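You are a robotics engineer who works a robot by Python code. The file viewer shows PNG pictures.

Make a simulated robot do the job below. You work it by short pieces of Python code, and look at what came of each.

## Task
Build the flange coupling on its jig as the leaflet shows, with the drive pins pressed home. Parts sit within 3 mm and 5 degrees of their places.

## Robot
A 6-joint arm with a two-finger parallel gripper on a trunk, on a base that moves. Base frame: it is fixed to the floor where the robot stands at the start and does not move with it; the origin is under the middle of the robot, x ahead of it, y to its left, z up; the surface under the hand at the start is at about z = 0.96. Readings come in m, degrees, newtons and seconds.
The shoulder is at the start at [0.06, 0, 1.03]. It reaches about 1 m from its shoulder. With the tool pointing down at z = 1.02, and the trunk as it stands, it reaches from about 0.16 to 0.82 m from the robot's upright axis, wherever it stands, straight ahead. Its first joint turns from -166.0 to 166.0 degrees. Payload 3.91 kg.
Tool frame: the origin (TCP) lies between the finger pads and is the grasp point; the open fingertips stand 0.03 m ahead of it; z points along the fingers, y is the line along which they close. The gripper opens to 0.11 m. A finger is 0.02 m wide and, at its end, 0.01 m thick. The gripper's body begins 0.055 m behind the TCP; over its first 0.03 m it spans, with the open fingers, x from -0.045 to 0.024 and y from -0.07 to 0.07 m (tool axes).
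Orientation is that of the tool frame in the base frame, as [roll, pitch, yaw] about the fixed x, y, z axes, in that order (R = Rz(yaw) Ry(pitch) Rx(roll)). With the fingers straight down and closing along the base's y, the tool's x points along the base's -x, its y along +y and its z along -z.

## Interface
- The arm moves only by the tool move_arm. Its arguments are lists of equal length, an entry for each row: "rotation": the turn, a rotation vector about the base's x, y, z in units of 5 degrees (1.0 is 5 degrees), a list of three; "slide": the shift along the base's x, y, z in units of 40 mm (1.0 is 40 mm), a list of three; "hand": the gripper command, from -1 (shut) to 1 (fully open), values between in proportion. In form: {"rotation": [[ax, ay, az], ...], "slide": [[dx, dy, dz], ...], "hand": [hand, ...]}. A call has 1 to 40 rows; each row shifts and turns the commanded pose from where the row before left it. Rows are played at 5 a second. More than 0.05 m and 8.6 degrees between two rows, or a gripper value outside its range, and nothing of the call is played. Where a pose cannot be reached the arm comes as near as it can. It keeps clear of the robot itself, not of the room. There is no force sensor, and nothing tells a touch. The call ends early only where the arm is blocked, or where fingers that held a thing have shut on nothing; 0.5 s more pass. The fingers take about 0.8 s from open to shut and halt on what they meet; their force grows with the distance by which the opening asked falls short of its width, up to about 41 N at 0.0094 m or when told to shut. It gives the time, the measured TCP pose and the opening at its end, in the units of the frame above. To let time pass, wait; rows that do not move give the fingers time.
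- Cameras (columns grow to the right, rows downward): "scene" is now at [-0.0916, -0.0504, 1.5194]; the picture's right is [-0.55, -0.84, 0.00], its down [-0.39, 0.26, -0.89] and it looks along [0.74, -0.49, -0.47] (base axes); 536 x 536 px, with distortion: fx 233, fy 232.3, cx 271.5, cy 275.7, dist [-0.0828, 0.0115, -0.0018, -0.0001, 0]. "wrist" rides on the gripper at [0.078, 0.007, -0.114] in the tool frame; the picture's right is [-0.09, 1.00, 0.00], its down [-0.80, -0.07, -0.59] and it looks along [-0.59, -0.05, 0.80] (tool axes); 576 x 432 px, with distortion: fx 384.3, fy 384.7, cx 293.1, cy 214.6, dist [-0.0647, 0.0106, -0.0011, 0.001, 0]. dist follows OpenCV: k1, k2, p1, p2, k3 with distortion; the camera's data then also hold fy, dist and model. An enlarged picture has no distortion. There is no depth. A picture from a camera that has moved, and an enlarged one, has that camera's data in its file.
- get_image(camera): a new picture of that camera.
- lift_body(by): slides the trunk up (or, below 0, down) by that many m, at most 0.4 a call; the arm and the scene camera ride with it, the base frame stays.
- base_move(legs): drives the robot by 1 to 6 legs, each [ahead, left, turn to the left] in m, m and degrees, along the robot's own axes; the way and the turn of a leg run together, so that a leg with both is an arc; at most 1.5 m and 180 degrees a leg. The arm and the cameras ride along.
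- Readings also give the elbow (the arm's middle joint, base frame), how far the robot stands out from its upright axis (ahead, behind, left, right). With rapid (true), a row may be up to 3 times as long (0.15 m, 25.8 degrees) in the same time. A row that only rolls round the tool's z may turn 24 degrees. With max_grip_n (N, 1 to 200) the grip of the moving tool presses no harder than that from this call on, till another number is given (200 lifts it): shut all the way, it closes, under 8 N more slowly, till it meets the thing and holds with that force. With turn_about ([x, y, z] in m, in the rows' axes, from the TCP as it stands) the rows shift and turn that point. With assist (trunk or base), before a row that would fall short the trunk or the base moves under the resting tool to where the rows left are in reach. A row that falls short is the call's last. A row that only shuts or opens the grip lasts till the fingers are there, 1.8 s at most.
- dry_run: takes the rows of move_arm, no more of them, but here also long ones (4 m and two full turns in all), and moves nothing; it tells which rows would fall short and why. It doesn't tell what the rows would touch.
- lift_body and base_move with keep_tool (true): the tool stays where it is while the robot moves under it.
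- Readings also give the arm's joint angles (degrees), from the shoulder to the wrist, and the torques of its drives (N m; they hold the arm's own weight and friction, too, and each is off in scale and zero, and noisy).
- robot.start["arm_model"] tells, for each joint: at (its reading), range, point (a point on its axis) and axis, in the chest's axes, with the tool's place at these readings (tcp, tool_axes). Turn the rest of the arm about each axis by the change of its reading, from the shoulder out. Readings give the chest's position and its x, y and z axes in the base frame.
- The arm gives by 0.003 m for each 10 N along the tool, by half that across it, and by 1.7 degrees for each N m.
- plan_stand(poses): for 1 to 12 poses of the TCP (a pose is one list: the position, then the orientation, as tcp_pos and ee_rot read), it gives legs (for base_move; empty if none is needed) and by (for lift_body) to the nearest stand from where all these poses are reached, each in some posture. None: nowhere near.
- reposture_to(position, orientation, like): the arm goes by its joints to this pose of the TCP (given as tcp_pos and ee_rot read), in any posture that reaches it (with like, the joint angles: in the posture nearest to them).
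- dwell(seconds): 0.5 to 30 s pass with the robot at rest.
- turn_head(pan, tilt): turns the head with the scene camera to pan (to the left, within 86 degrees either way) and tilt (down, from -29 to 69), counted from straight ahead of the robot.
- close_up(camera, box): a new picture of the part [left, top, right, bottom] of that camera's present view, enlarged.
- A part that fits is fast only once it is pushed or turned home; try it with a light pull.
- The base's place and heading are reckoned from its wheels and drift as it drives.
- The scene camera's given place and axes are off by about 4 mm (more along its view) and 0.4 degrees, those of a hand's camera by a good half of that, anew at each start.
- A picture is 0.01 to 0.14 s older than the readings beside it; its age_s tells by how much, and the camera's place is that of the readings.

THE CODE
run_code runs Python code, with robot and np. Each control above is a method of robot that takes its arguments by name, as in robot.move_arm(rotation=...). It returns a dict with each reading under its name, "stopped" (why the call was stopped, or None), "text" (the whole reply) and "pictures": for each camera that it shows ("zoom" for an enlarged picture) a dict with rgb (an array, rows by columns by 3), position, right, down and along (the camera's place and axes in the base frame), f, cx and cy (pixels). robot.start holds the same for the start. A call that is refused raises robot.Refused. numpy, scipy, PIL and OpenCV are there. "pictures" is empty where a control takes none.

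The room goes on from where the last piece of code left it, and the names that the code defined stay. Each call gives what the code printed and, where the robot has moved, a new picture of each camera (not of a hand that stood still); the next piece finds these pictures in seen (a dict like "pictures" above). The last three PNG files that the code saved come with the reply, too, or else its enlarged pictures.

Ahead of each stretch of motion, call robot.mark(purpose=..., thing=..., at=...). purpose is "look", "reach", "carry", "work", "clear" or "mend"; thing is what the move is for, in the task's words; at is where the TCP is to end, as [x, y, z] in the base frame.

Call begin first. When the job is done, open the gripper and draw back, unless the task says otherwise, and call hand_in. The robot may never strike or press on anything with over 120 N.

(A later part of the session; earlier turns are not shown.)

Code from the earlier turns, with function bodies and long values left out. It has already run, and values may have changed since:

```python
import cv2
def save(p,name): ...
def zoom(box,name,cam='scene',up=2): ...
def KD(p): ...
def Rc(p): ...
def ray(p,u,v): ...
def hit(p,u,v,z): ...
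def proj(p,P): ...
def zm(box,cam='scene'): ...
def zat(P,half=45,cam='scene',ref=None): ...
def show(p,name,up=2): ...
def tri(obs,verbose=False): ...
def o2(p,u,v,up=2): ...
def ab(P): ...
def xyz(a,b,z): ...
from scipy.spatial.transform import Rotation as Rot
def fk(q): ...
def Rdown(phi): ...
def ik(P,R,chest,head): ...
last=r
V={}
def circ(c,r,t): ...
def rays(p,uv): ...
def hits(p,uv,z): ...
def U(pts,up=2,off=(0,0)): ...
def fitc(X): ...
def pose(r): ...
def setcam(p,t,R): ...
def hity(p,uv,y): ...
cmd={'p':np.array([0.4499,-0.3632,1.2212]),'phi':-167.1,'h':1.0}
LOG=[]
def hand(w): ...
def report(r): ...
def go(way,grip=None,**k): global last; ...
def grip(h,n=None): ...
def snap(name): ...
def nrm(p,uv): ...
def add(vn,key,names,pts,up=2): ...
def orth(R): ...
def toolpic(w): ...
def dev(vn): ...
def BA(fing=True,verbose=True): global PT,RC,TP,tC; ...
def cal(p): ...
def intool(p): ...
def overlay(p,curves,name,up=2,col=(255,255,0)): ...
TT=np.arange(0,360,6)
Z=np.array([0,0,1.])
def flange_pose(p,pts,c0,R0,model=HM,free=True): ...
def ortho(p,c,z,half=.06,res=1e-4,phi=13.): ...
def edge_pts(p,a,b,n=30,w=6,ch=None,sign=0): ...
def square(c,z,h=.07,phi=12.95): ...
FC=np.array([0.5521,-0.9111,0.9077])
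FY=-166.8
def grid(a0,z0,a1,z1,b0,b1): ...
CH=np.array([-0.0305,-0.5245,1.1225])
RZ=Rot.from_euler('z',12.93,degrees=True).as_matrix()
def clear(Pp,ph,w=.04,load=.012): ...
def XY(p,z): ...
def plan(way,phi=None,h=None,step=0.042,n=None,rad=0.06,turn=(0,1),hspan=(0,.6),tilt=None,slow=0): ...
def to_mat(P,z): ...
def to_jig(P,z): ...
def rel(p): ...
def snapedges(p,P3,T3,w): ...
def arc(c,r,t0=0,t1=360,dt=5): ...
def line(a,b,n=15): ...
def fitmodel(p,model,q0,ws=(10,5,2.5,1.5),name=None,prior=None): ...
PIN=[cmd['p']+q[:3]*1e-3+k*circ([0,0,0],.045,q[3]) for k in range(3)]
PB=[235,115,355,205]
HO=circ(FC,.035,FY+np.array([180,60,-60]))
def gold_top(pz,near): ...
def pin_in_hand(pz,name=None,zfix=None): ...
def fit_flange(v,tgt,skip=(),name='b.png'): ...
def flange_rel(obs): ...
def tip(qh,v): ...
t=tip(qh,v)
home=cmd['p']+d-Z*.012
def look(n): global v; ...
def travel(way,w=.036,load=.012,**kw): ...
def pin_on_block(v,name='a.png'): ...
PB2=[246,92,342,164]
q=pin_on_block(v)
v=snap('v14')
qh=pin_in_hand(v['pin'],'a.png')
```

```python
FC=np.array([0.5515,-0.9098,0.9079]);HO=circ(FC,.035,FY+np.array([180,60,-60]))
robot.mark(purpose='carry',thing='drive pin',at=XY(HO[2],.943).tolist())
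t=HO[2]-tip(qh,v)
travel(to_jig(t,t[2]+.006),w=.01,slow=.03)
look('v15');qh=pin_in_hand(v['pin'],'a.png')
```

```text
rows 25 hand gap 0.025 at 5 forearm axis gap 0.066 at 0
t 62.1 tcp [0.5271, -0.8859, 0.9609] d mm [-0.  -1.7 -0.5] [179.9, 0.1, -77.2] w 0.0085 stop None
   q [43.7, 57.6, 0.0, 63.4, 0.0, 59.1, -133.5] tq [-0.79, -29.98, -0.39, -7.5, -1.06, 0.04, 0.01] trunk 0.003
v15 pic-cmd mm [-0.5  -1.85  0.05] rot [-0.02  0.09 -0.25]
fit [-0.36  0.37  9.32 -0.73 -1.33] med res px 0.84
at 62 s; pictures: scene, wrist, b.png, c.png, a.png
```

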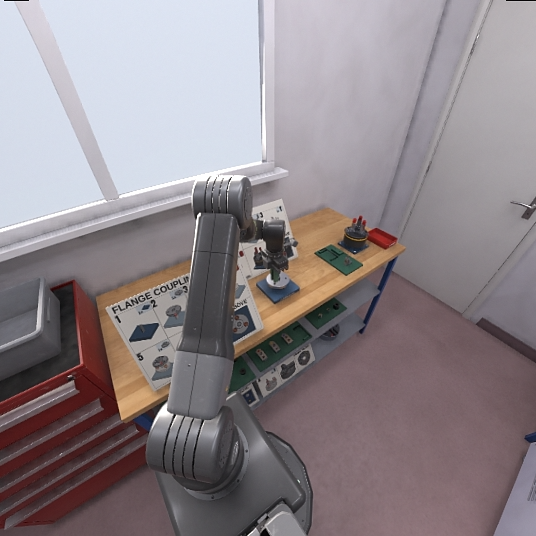

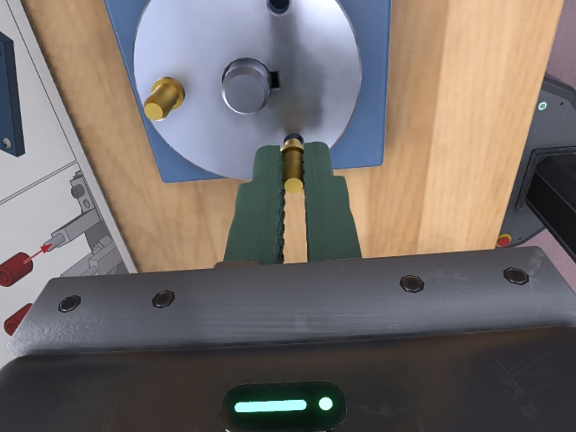

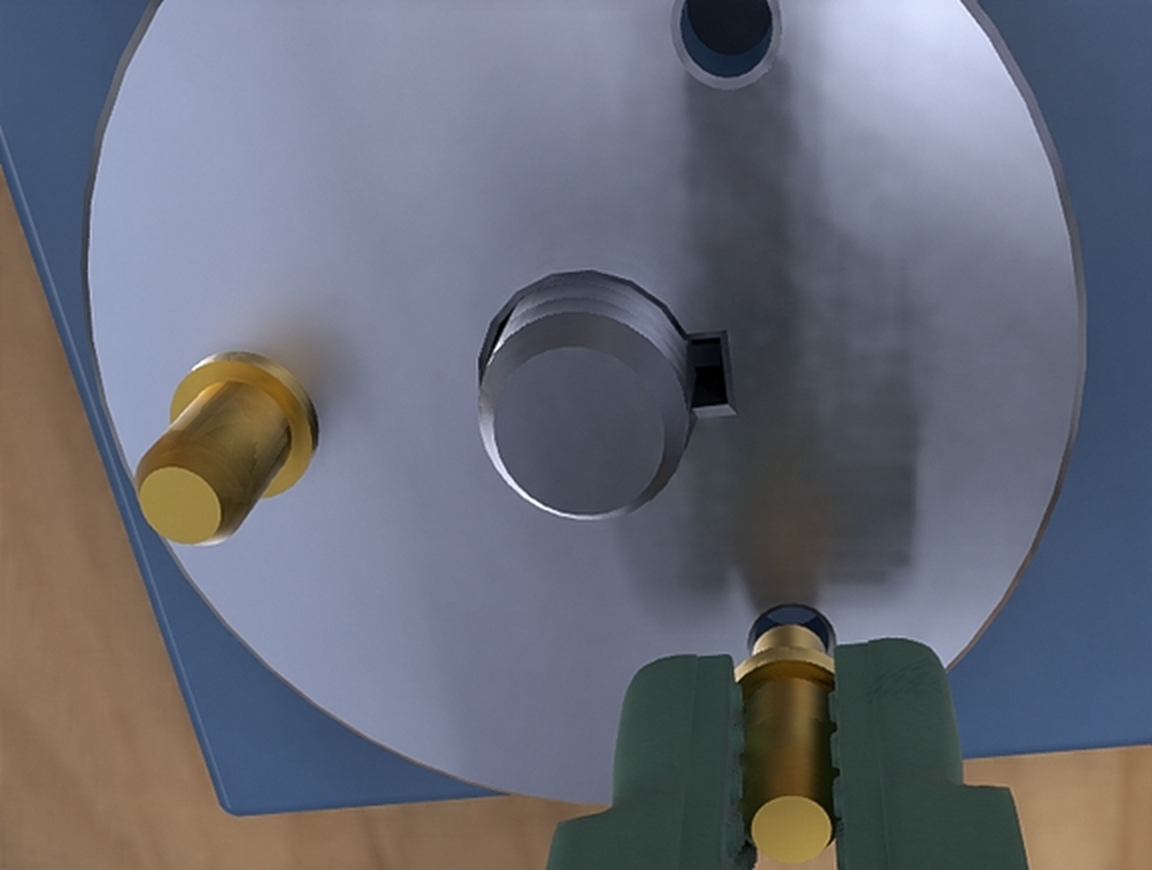

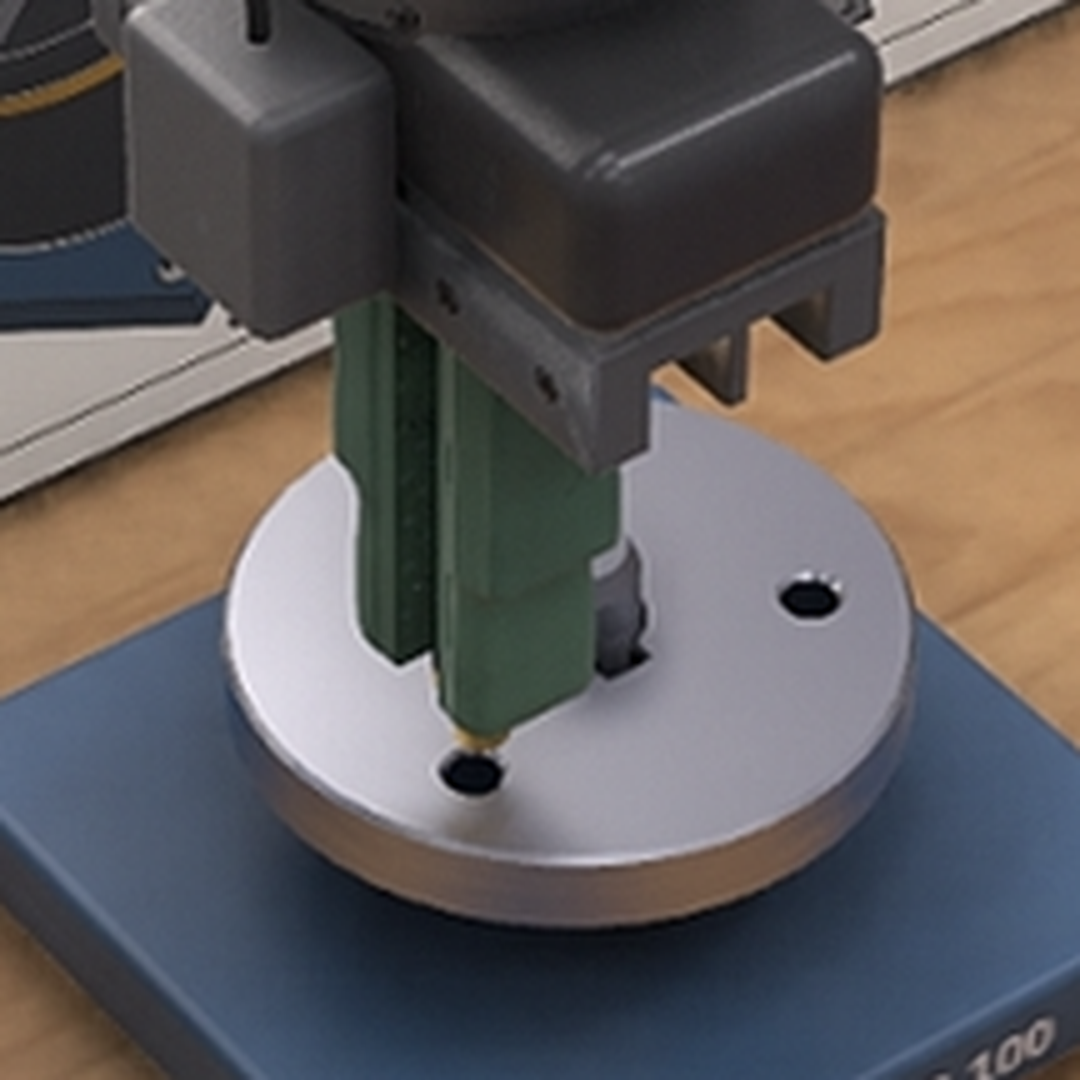

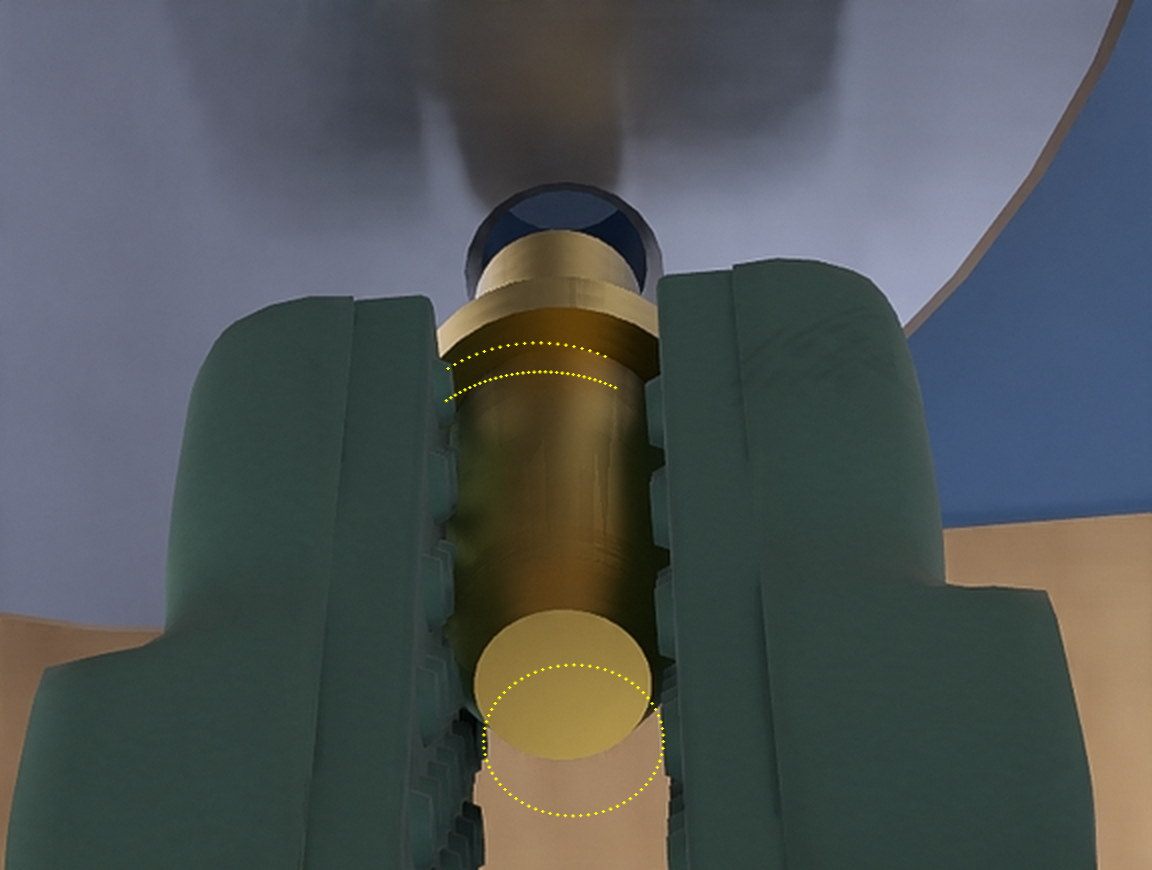

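```python
def refit(pz,q0,name=None):
    def m(q):
        c=q[:3]*1e-3;d=np.array([q[3],q[4],20.05])*1e-3
        return [arc(c,.00362),arc(c+d,.00702,-32,33,2),arc(c+d*23/20,.00702,-30,31,3)]
    return fitmodel(intool(pz),m,q0,ws=(4,2,1.5),name=name)
qh=refit(v['pin'],[.26,.05,12.53,.06,-.12])
Hh=flange_rel([(v['pin'],2,0,(564,272.5)),(v['fl'],0,.02305,(180,505.5)),(v['fl'],1,0,(726.5,23))])
print('hole',Hh[2]*1e3,'tip',tip(qh,v)*1e3,'diff',(Hh[2]-tip(qh,v))*1e3)
overlay(rel(v['fl']),[circ(h,.00495,TT) for h in Hh]+[circ(Hh[0]+Z*.02305,.00362,TT),circ(Hh[0]+Z*.003,.007,TT),circ(Hh.mean(0)-Z*.001,.05,TT)],'a.png')
for c_,r_ in LOG: print(np.round((np.array(r_['tcp_pos'])-c_['p'])*1e3,1),np.round((RZ@fk(r_['joint angles'])[0]+CH-c_['p'])*1e3,1),r_['robot x, y, heading'],r_['joint torques'][0])
```

```text
fit [ 0.23  0.   12.65  0.05 -0.05] med res px 0.1
flange rel [  23.73  -24.8   -52.28 -166.51] abs [ 0.5509 -0.909   0.9092] res mrad [-0.04  0.55  0.32 -0.22 -0.28 -0.23]
hole [ -0.3557   0.5963 -52.2791] tip [  0.0802  -0.3144 -47.6526] diff [-0.4359  0.9106 -4.6265]
[0.9 0.1 0.4] [-1.4 -2.1  3.2] [-0.0324, -0.5261, 12.6] -0.37
[1.2 0.3 0.8] [-1.  -1.   2.6] [-0.0324, -0.5261, 12.6] 0.26
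[ 0.5 -1.1  0.3] [-1.2 -0.7  2.5] [-0.0324, -0.5261, 12.6] -1.99
[ 0.3 -1.2 -1.1] [-1.4  1.3  0.2] [-0.0324, -0.5261, 12.6] -1.1
[-1.6  0.  -0.6] [-1.7  2.5  2.5] [-0.0324, -0.5261, 12.6] -0.37
[-0.9  0.3 -2.7] [-2.2  2.4  0.1] [-0.0324, -0.5261, 12.6] -1.58
[-1.9  1.3  7.3] [-1.4  2.3  8.1] [-0.0324, -0.5261, 12.6] -2.14
[-2.   1.6 -0.1] [-2.8  2.2  2.3] [-0.0324, -0.5261, 12.6] -1.21
[-1.7  2.7 -2.1] [-0.4  1.4  1.3] [-0.0324, -0.5261, 12.6] -1.07
[ 0.4 -0.8 -1. ] [ 0.2 -1.3  1.8] [-0.0324, -0.5261, 12.6] -0.02
[ 0.7 -0.5  0.3] [ 0.  -0.4  2.2] [-0.0324, -0.5261, 12.6] -0.55
[-0.6 -0.1 -0.1] [-1.6  1.   2.5] [-0.0324, -0.5261, 12.6] -0.33
[-1.3 -0.9  1.8] [-1.3  1.3  3.1] [-0.0325, -0.5261, 12.6] -2.49
[-0.5 -0.4  9.8] [-0.3 -0.2 10.1] [-0.0324, -0.5261, 12.6] -0.87
[-0.5 -0.5 -2.1] [-1.8  1.   0.1] [-0.0324, -0.5261, 12.6] -3.0
[-0.2  1.5  0.3] [-1.1  1.6  2.4] [-0.0324, -0.5261, 12.6] 0.02
[ 0.1 -2.1 -0.2] [-0.8 -1.4  1.6] [-0.0324, -0.5261, 12.6] -0.1
[-2.  -1.6 -0.9] [-2.7 -1.1  1.5] [-0.0324, -0.5261, 12.6] -1.09
[-1.2  0.8 -0.7] [-2.1 -0.8  1.2] [-0.0324, -0.5261, 12.6] -0.78
[-2.  -0.6 -2.1] [-2.9 -1.2 -0. ] [-0.0324, -0.5261, 12.6] -0.27
[-2.1 -1.2 -0.9] [-2.3 -1.2  1.7] [-0.0324, -0.5261, 12.6] -0.34
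[-1.6 -1.1 -0.9] [-2.3 -1.2  1.7] [-0.0324, -0.5261, 12.6] -0.19
[-0.  -1.7 -0.5] [-1.5  0.3  0.8] [-0.0324, -0.5261, 12.6] -0.79
at 62 s; pictures: a.png
```

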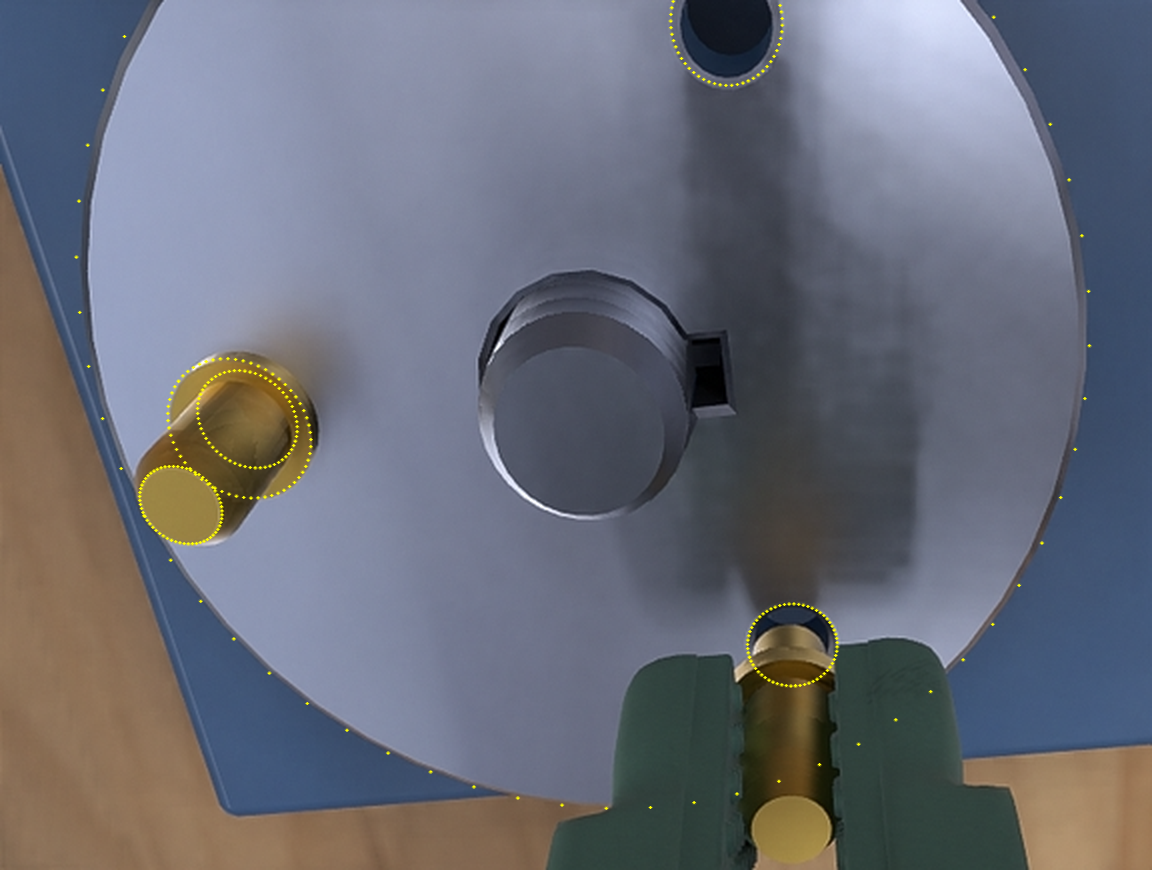

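```python
Hh=flange_rel([(v['pin'],2,0,(564,272.5)),(v['fl'],0,.003,(241.5,428.5)),(v['fl'],1,0,(726.5,26.5))])
print('hole',Hh[2]*1e3,'tip',tip(qh,v)*1e3,'diff',(Hh[2]-tip(qh,v))*1e3)
def m(q):
    c=q[:3]*1e-3;H=circ(c,.035,q[3]+np.array([180,60,-60]))
    return [arc(c-Z*.001,.04985,-175,-140,2),arc(c-Z*.001,.04985,145,185,2),arc(c-Z*.001,.04985,45,90,2),arc(c,.0489,-30,20,2),arc(H[2],.00495,-130,-20,4),arc(H[0]+Z*.02305,.00362,0,360,20)]
q=fitmodel(rel(v['fl']),m,[*Hh.mean(0)*1e3,-166.6],ws=(2,1.5,1),name='a.png');H2=circ(q[:3]*1e-3,.035,q[3]+np.array([180,60,-60]));print((H2[2]-tip(qh,v))*1e3)
```

```text
flange rel [  23.72  -24.44  -53.27 -166.62] abs [ 0.5509 -0.9086  0.9082] res mrad [-0.56  0.1   0.32  0.34  0.16 -0.38]
hole [ -0.3208   0.9956 -53.2747] tip [  0.0802  -0.3144 -47.6526] diff [-0.401   1.31   -5.6221]
fit [  23.69  -24.5   -53.06 -166.52] med res px 0.21
[-0.4773  1.2085 -5.407 ]
at 62 s; pictures: a.png
```

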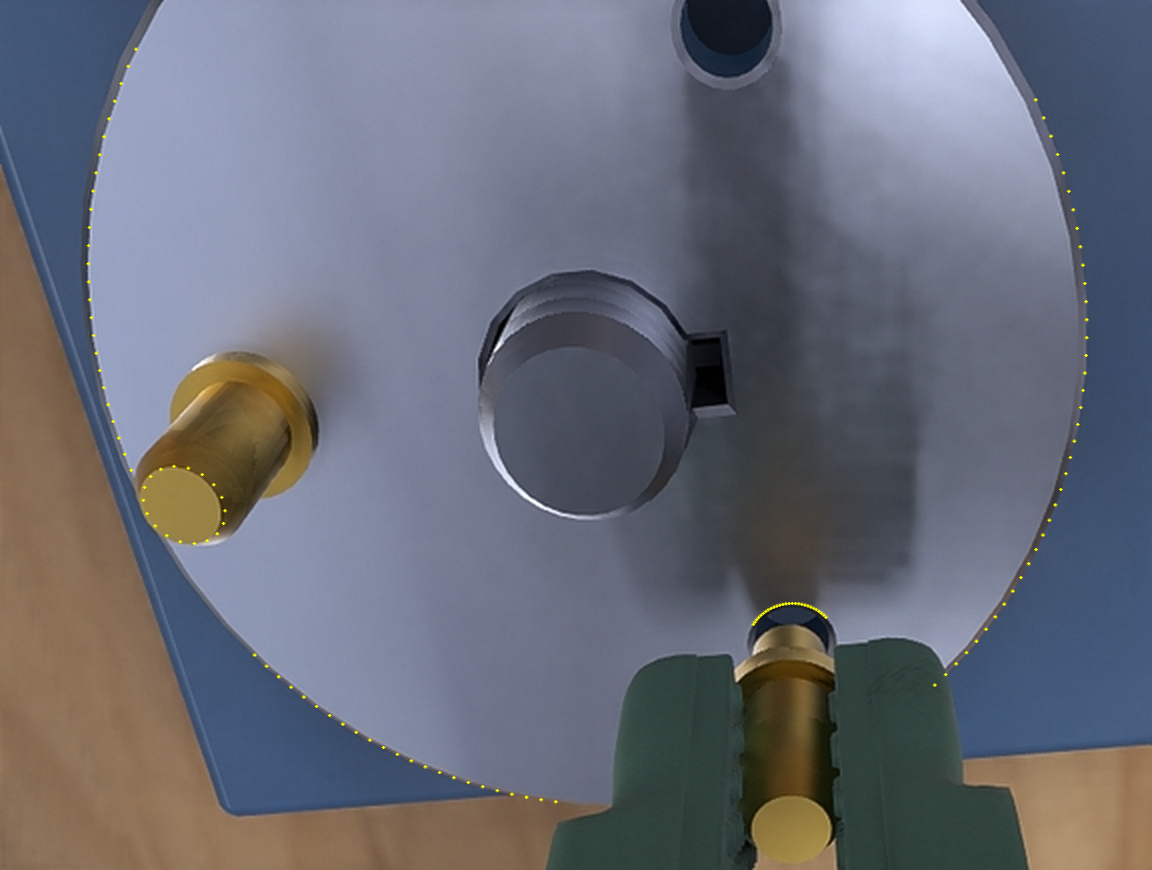

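```python
d=np.array([-.0003,.0010,-.0055]);home=cmd['p']+d-Z*.012
go([cmd['p']+d+Z*.002,home+Z*.006],step=.004,rad=.002)
look('v16');qh=refit(v['pin'],qh)
```

```text
t 63.3 tcp [0.5272, -0.8839, 0.9493] d mm [ 0.4 -0.7 -0.6] [179.8, 0.0, -77.2] w 0.0085 stop None
   q [43.4, 58.5, 0.0, 63.6, -0.2, 57.9, -133.2] tq [-1.74, -27.33, -0.23, -7.7, -0.41, -0.21, -0.04] trunk 0.003
v16 pic-cmd mm [ 1.25 -0.01 -0.54] rot [ 0.04  0.2  -0.31]
fit [ 0.21  0.   12.67  0.07 -0.04] med res px 0.11
at 63 s; pictures: scene, wrist, a.png, b.png, c.png
```

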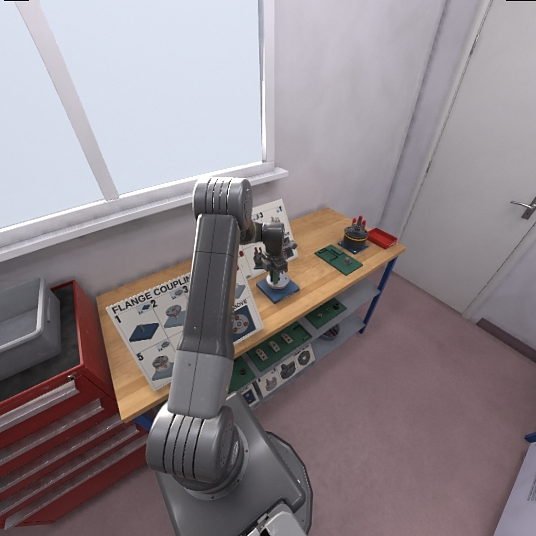

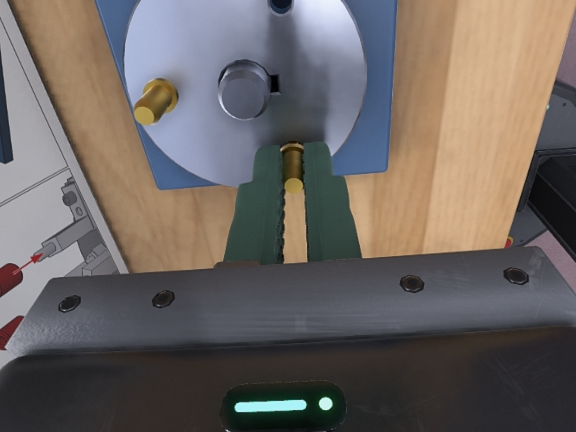

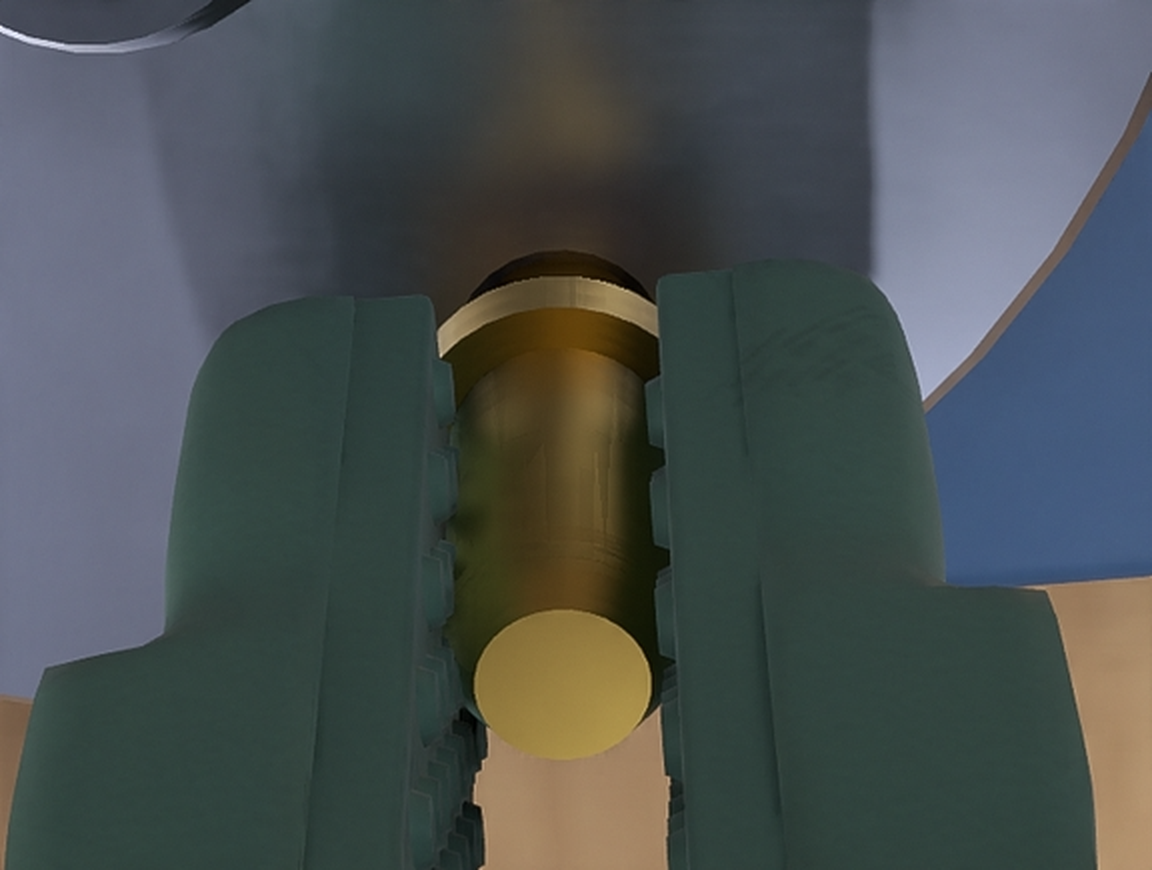

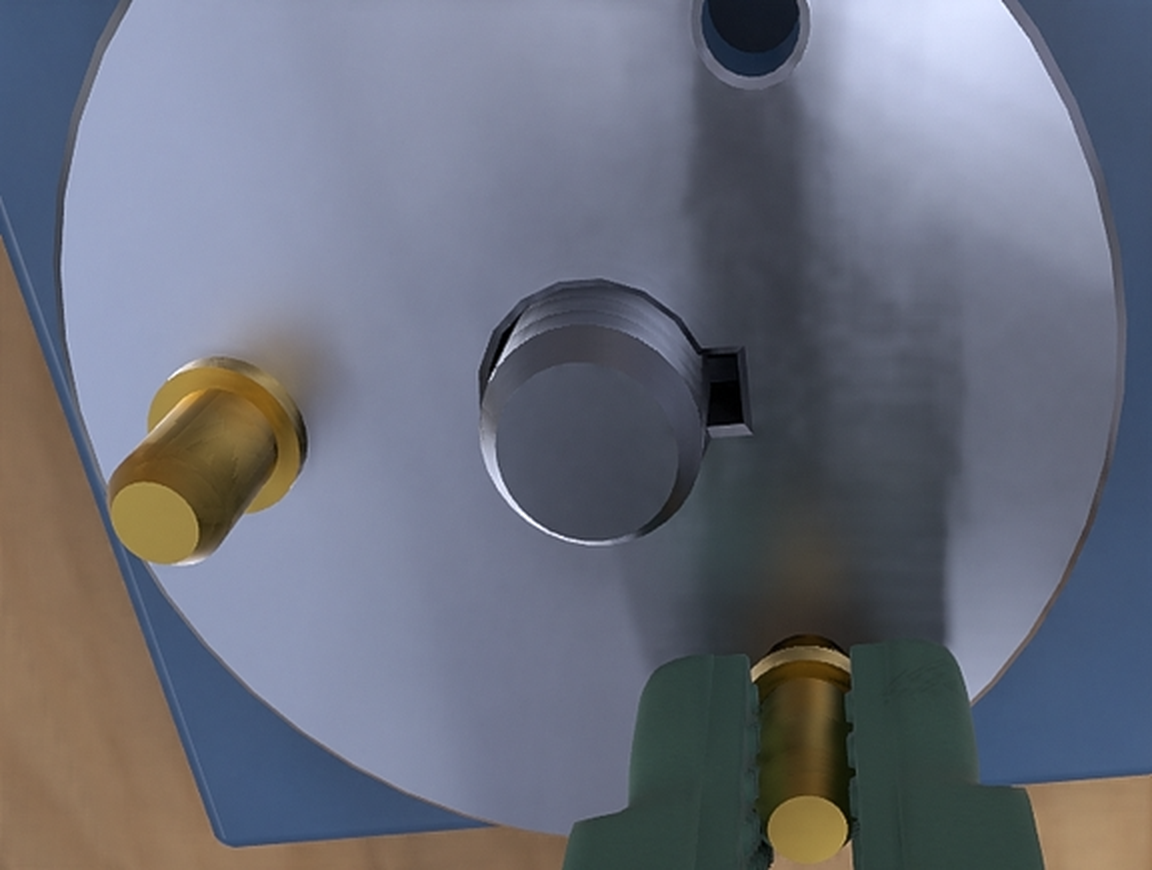

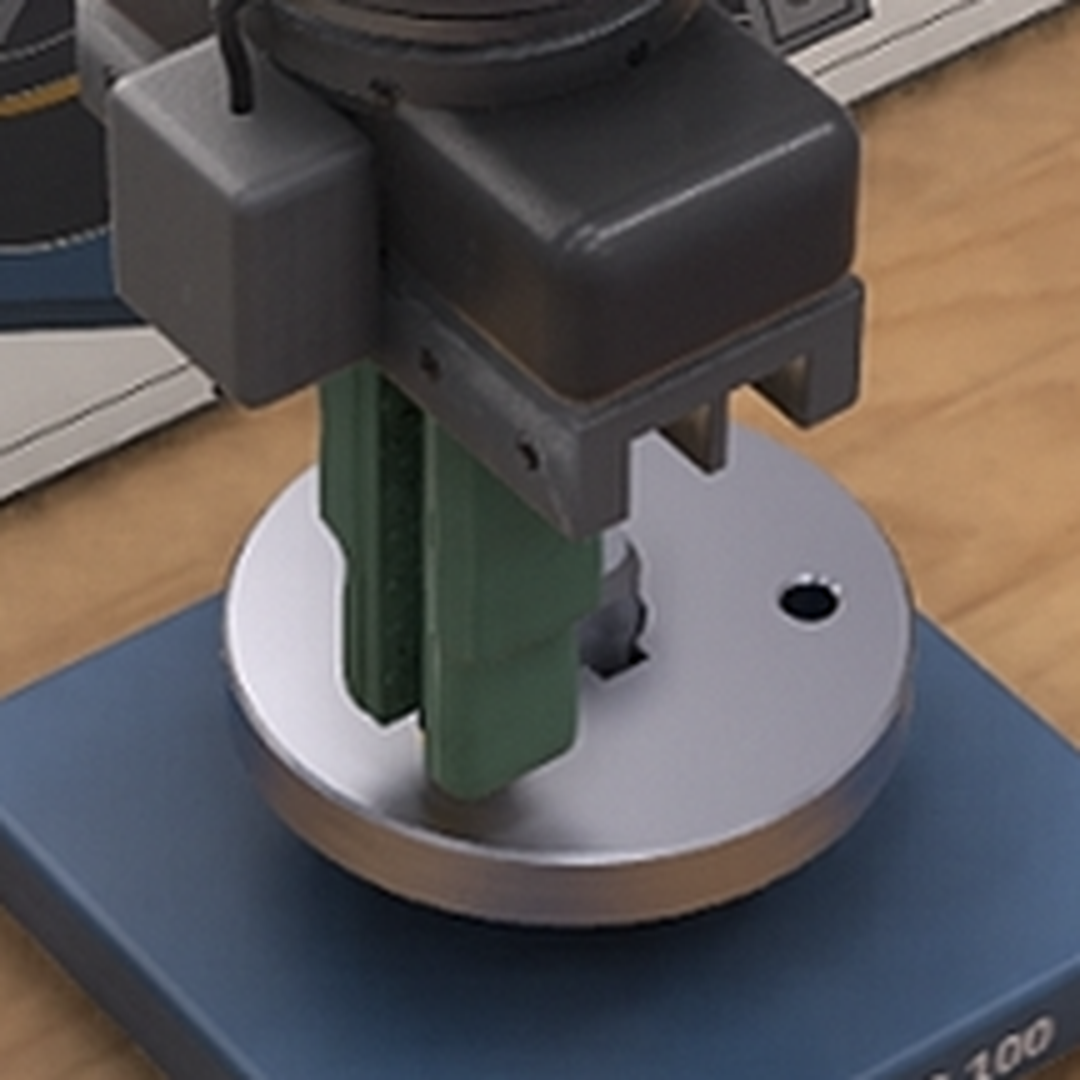

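```python
robot.mark(purpose='work',thing='drive pin',at=home.tolist())
go([home-Z*.011],step=.004);snap('v17');dev('v17')
go([home+Z*.002],step=.005)
look('v18');qh=refit(v['pin'],qh)
```

```text
t 64.7 tcp [0.526, -0.8822, 0.9427] d mm [-0.8  1.   9.8] [-179.7, -0.2, -77.1] w 0.0085 stop None
   q [43.5, 59.0, 0.0, 64.1, 0.0, 56.4, -133.4] tq [1.4, -14.35, 0.08, -1.12, 0.13, 0.11, -0.04] trunk 0.003
v17 pic-cmd mm [ 0.09 -0.11  9.72] rot [-0.35 -0.44 -0.19]
t 65.8 tcp [0.5258, -0.8844, 0.9443] d mm [-1.  -1.2 -1.6] [-180.0, 0.1, -77.3] w 0.0085 stop None
   q [43.6, 58.7, 0.0, 64.1, 0.0, 57.1, -133.5] tq [-0.7, -33.01, 0.26, -7.34, -1.09, 0.6, 0.06] trunk 0.003
v18 pic-cmd mm [-0.61 -1.   -1.88] rot [-0.04  0.02 -0.15]
fit [ 0.19 -0.01 12.69  0.06 -0.02] med res px 0.11
at 66 s; pictures: scene, wrist, a.png, b.png, c.png
```

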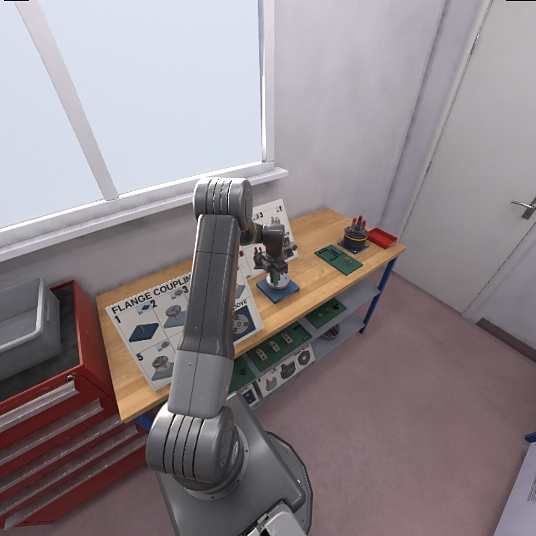

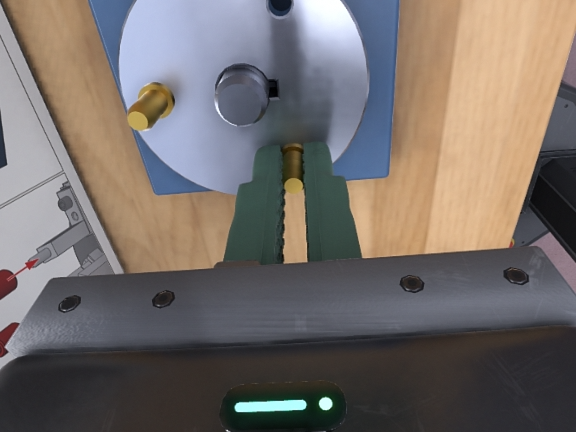

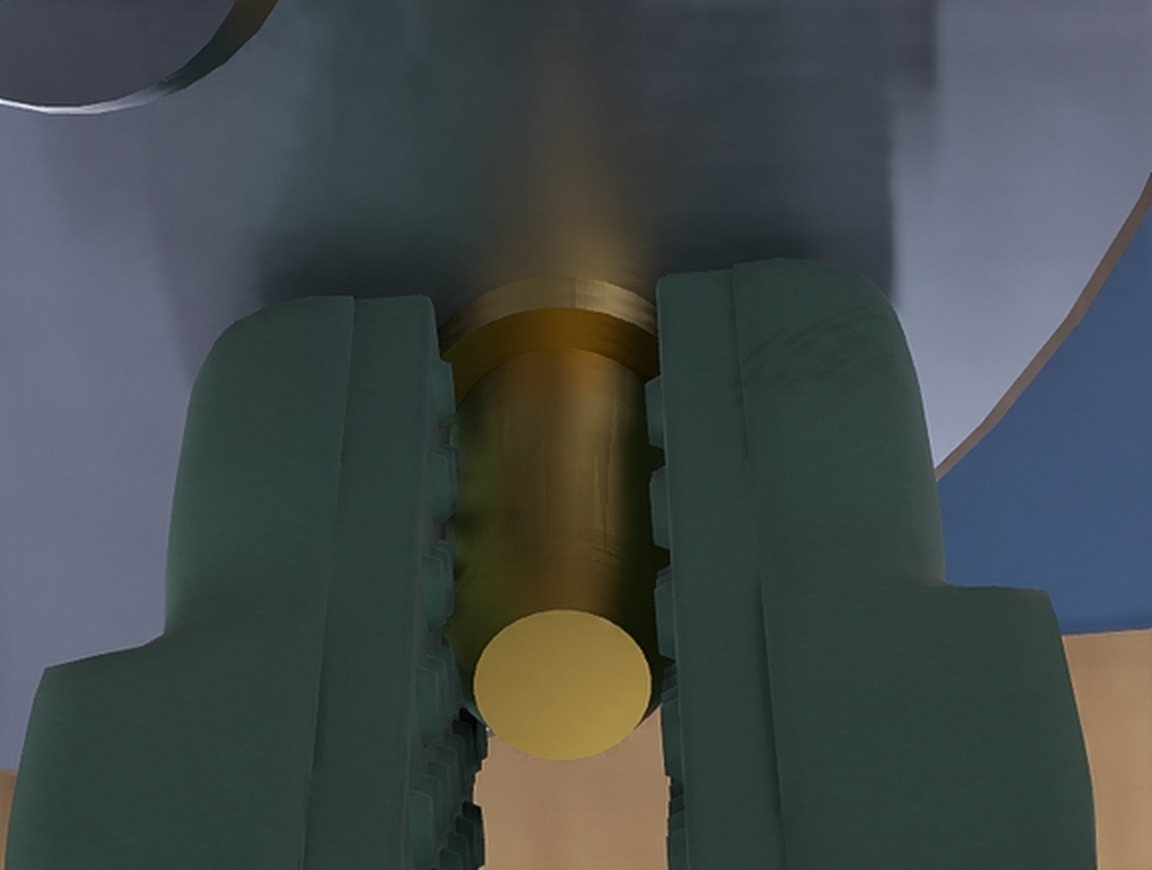

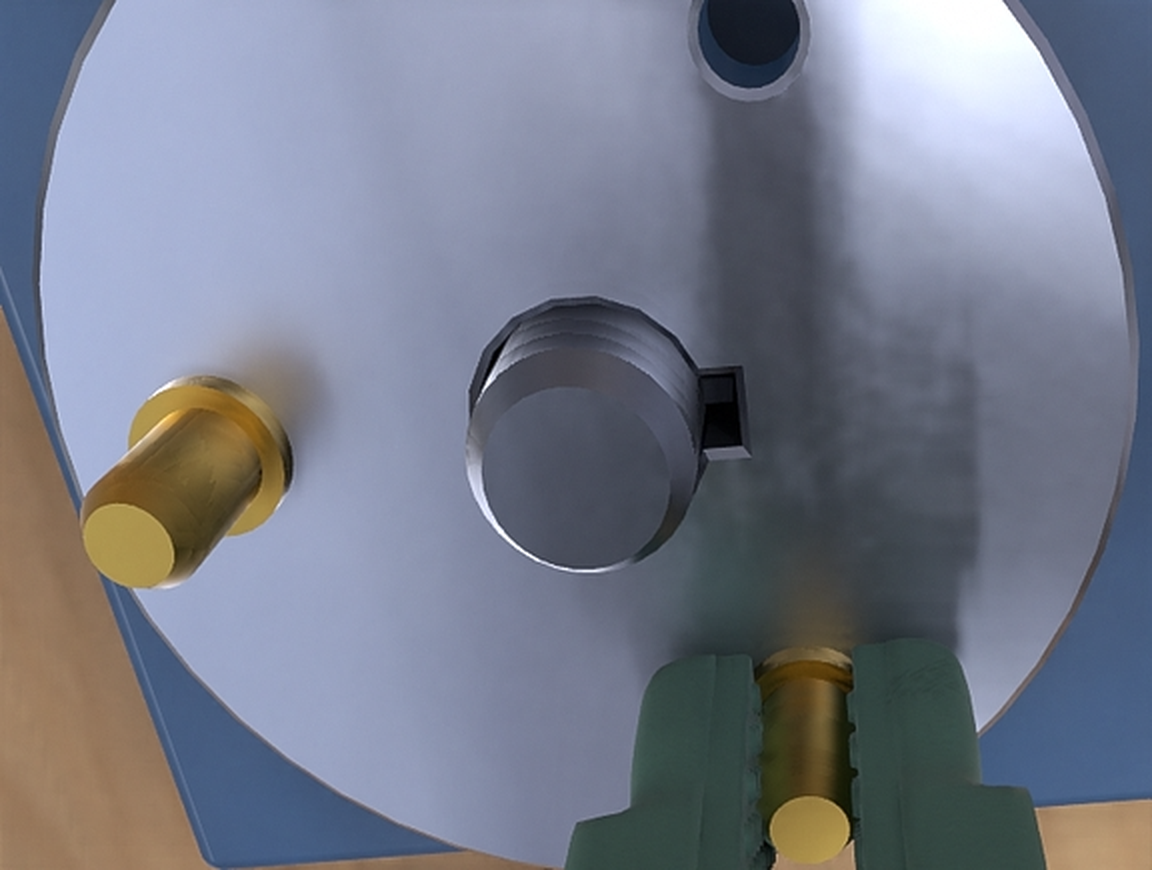

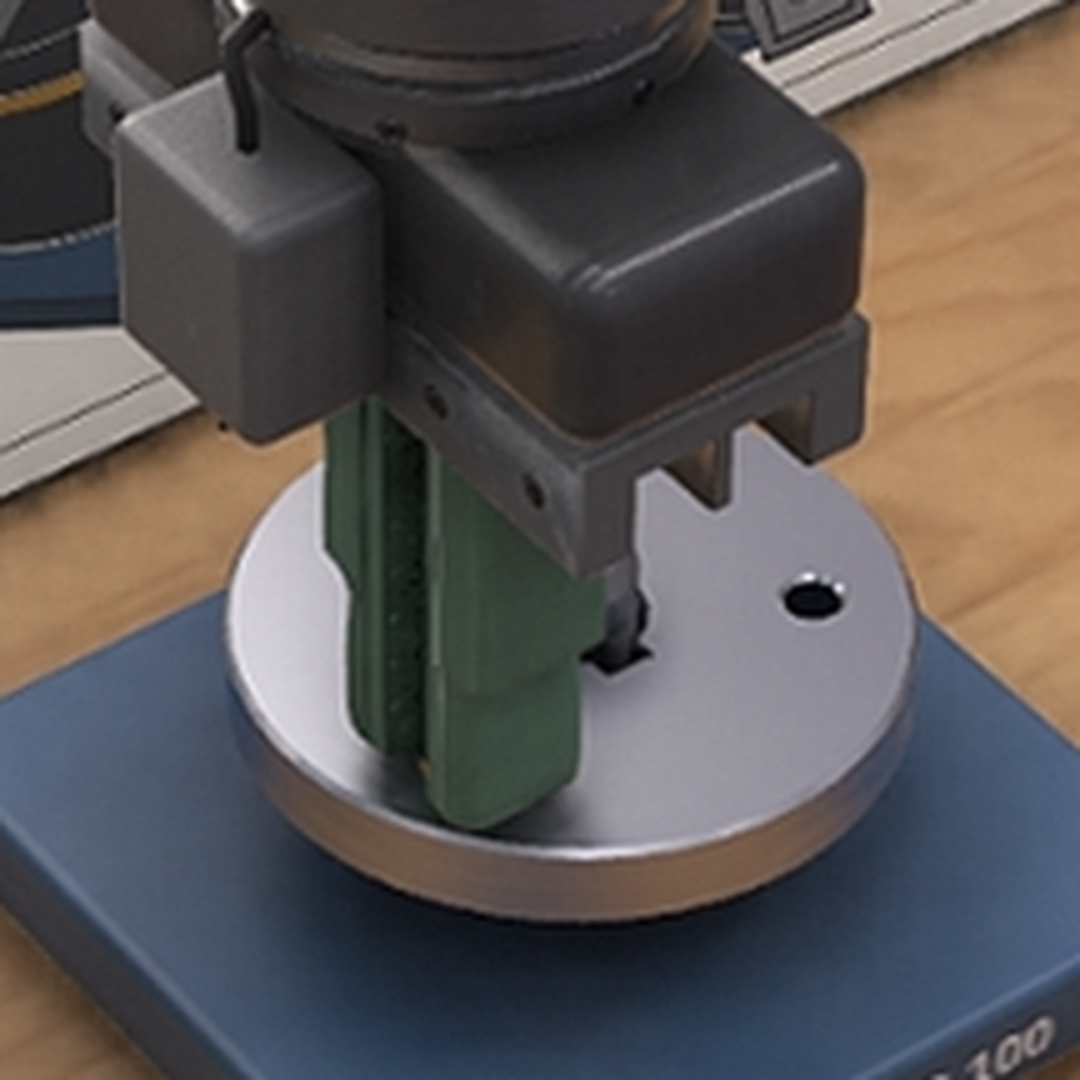

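```python
def shift(a,b,box):
    l,t,r,bb=box;g=lambda k:cv2.cvtColor(V[k]['w']['rgb'],cv2.COLOR_RGB2GRAY).astype('f4')[t:bb,l:r]
    return cv2.findTransformECC(g(a),g(b),np.eye(2,3,dtype='f4'),cv2.MOTION_TRANSLATION)[1][:,2]
s1=shift('v17','v18',(140,78,182,122));s2=shift('v17','v18',(260,0,302,24));print(s1,s2)
Hh=flange_rel([(v['fl'],0,.02305,(129,546)),(v['fl'],1,0,(749,31.5))]);print(Hh[2]*1e3,tip(qh,v)*1e3+Z*12)
assert np.abs([s1,s2]).max()<.6
robot.mark(purpose='clear',thing='drive pin',at=XY(home,1.0).tolist())
grip(hand(.028))
P3=np.array([.5570,-.4080,.9072])
robot.mark(purpose='reach',thing='drive pin',at=P3.tolist())
travel(to_mat(P3,.945),slow=.02)
v=snap('v19');dev('v19');q=pin_on_block(v);print(cmd['p']+q*1e-3)
v['sj']=zm([234,230,323,319]);show(v['sj']['rgb'][170:386,150:366],'c.png',5)
```

```text
[ 0.1389 -1.0543] [-1.4754 -0.7105]
flange rel [  24.21  -26.63  -35.85 -168.16] abs [ 0.551  -0.9098  0.9101] res mrad [-0. -0.  0.  0.]
[  0.8635  -0.557  -35.8476] [  0.0893  -0.3184 -35.6859]
Traceback (most recent call last):
  File "code47", line 6, in <module>
    assert np.abs([s1,s2]).max()<.6
           ^^^^^^^^^^^^^^^^^^^^^^^^
AssertionError
at 66 s; pictures: none, as the robot has not moved
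```

```python
def flange6(p,c0,yaw0,pins,holes,rims,name=None,ws=(2,1.5,1)):
    def T(q): return q[:3]*1e-3,Rot.from_rotvec([q[3],q[4],0],degrees=True).as_matrix()
    def m(q):
        c,R=T(q);H=circ([0,0,0],.035,q[5]+np.array([180,60,-60]));o=[]
        for k in pins:o+=[arc(H[k]+Z*.02305,.00362,0,360,15)]
        for k,a,b in holes:o+=[arc(H[k]-Z*.0008,.00412,a,b,8)]
        for a,b in rims:o+=[arc([0,0,0],.0489,a,b,3)]
        return [(c+P_@R.T,T_@R.T) for P_,T_ in o]
    q=fitmodel(p,m,[*c0*1e3,0,0,yaw0],ws=ws,name=name);c,R=T(q);return c+circ([0,0,0],.035,q[5]+np.array([180,60,-60]))@R.T
def gray(k): return cv2.resize(cv2.cvtColor(V[k]['w']['rgb'],cv2.COLOR_RGB2GRAY)[0:215,110:390],None,fx=4,fy=4,interpolation=cv2.INTER_CUBIC)
show(np.dstack([gray('v17'),gray('v18'),gray('v18')]),'a.png',1)
def gray2(k): return cv2.resize(cv2.cvtColor(V[k]['w']['rgb'],cv2.COLOR_RGB2GRAY)[20:250,230:510],None,fx=4,fy=4,interpolation=cv2.INTER_CUBIC)
show(np.dstack([gray2('v11'),gray2('v12'),gray2('v12')]),'b.png',1)
g3=lambda k:cv2.resize(cv2.cvtColor(V[k]['sj']['rgb'],cv2.COLOR_RGB2GRAY)[220:386,180:346],None,fx=6,fy=6,interpolation=cv2.INTER_CUBIC)
show(np.dstack([g3('v15'),g3('v18'),g3('v18')]),'c.png',1)
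```

```text
at 66 s; pictures: a.png, b.png, c.png
```

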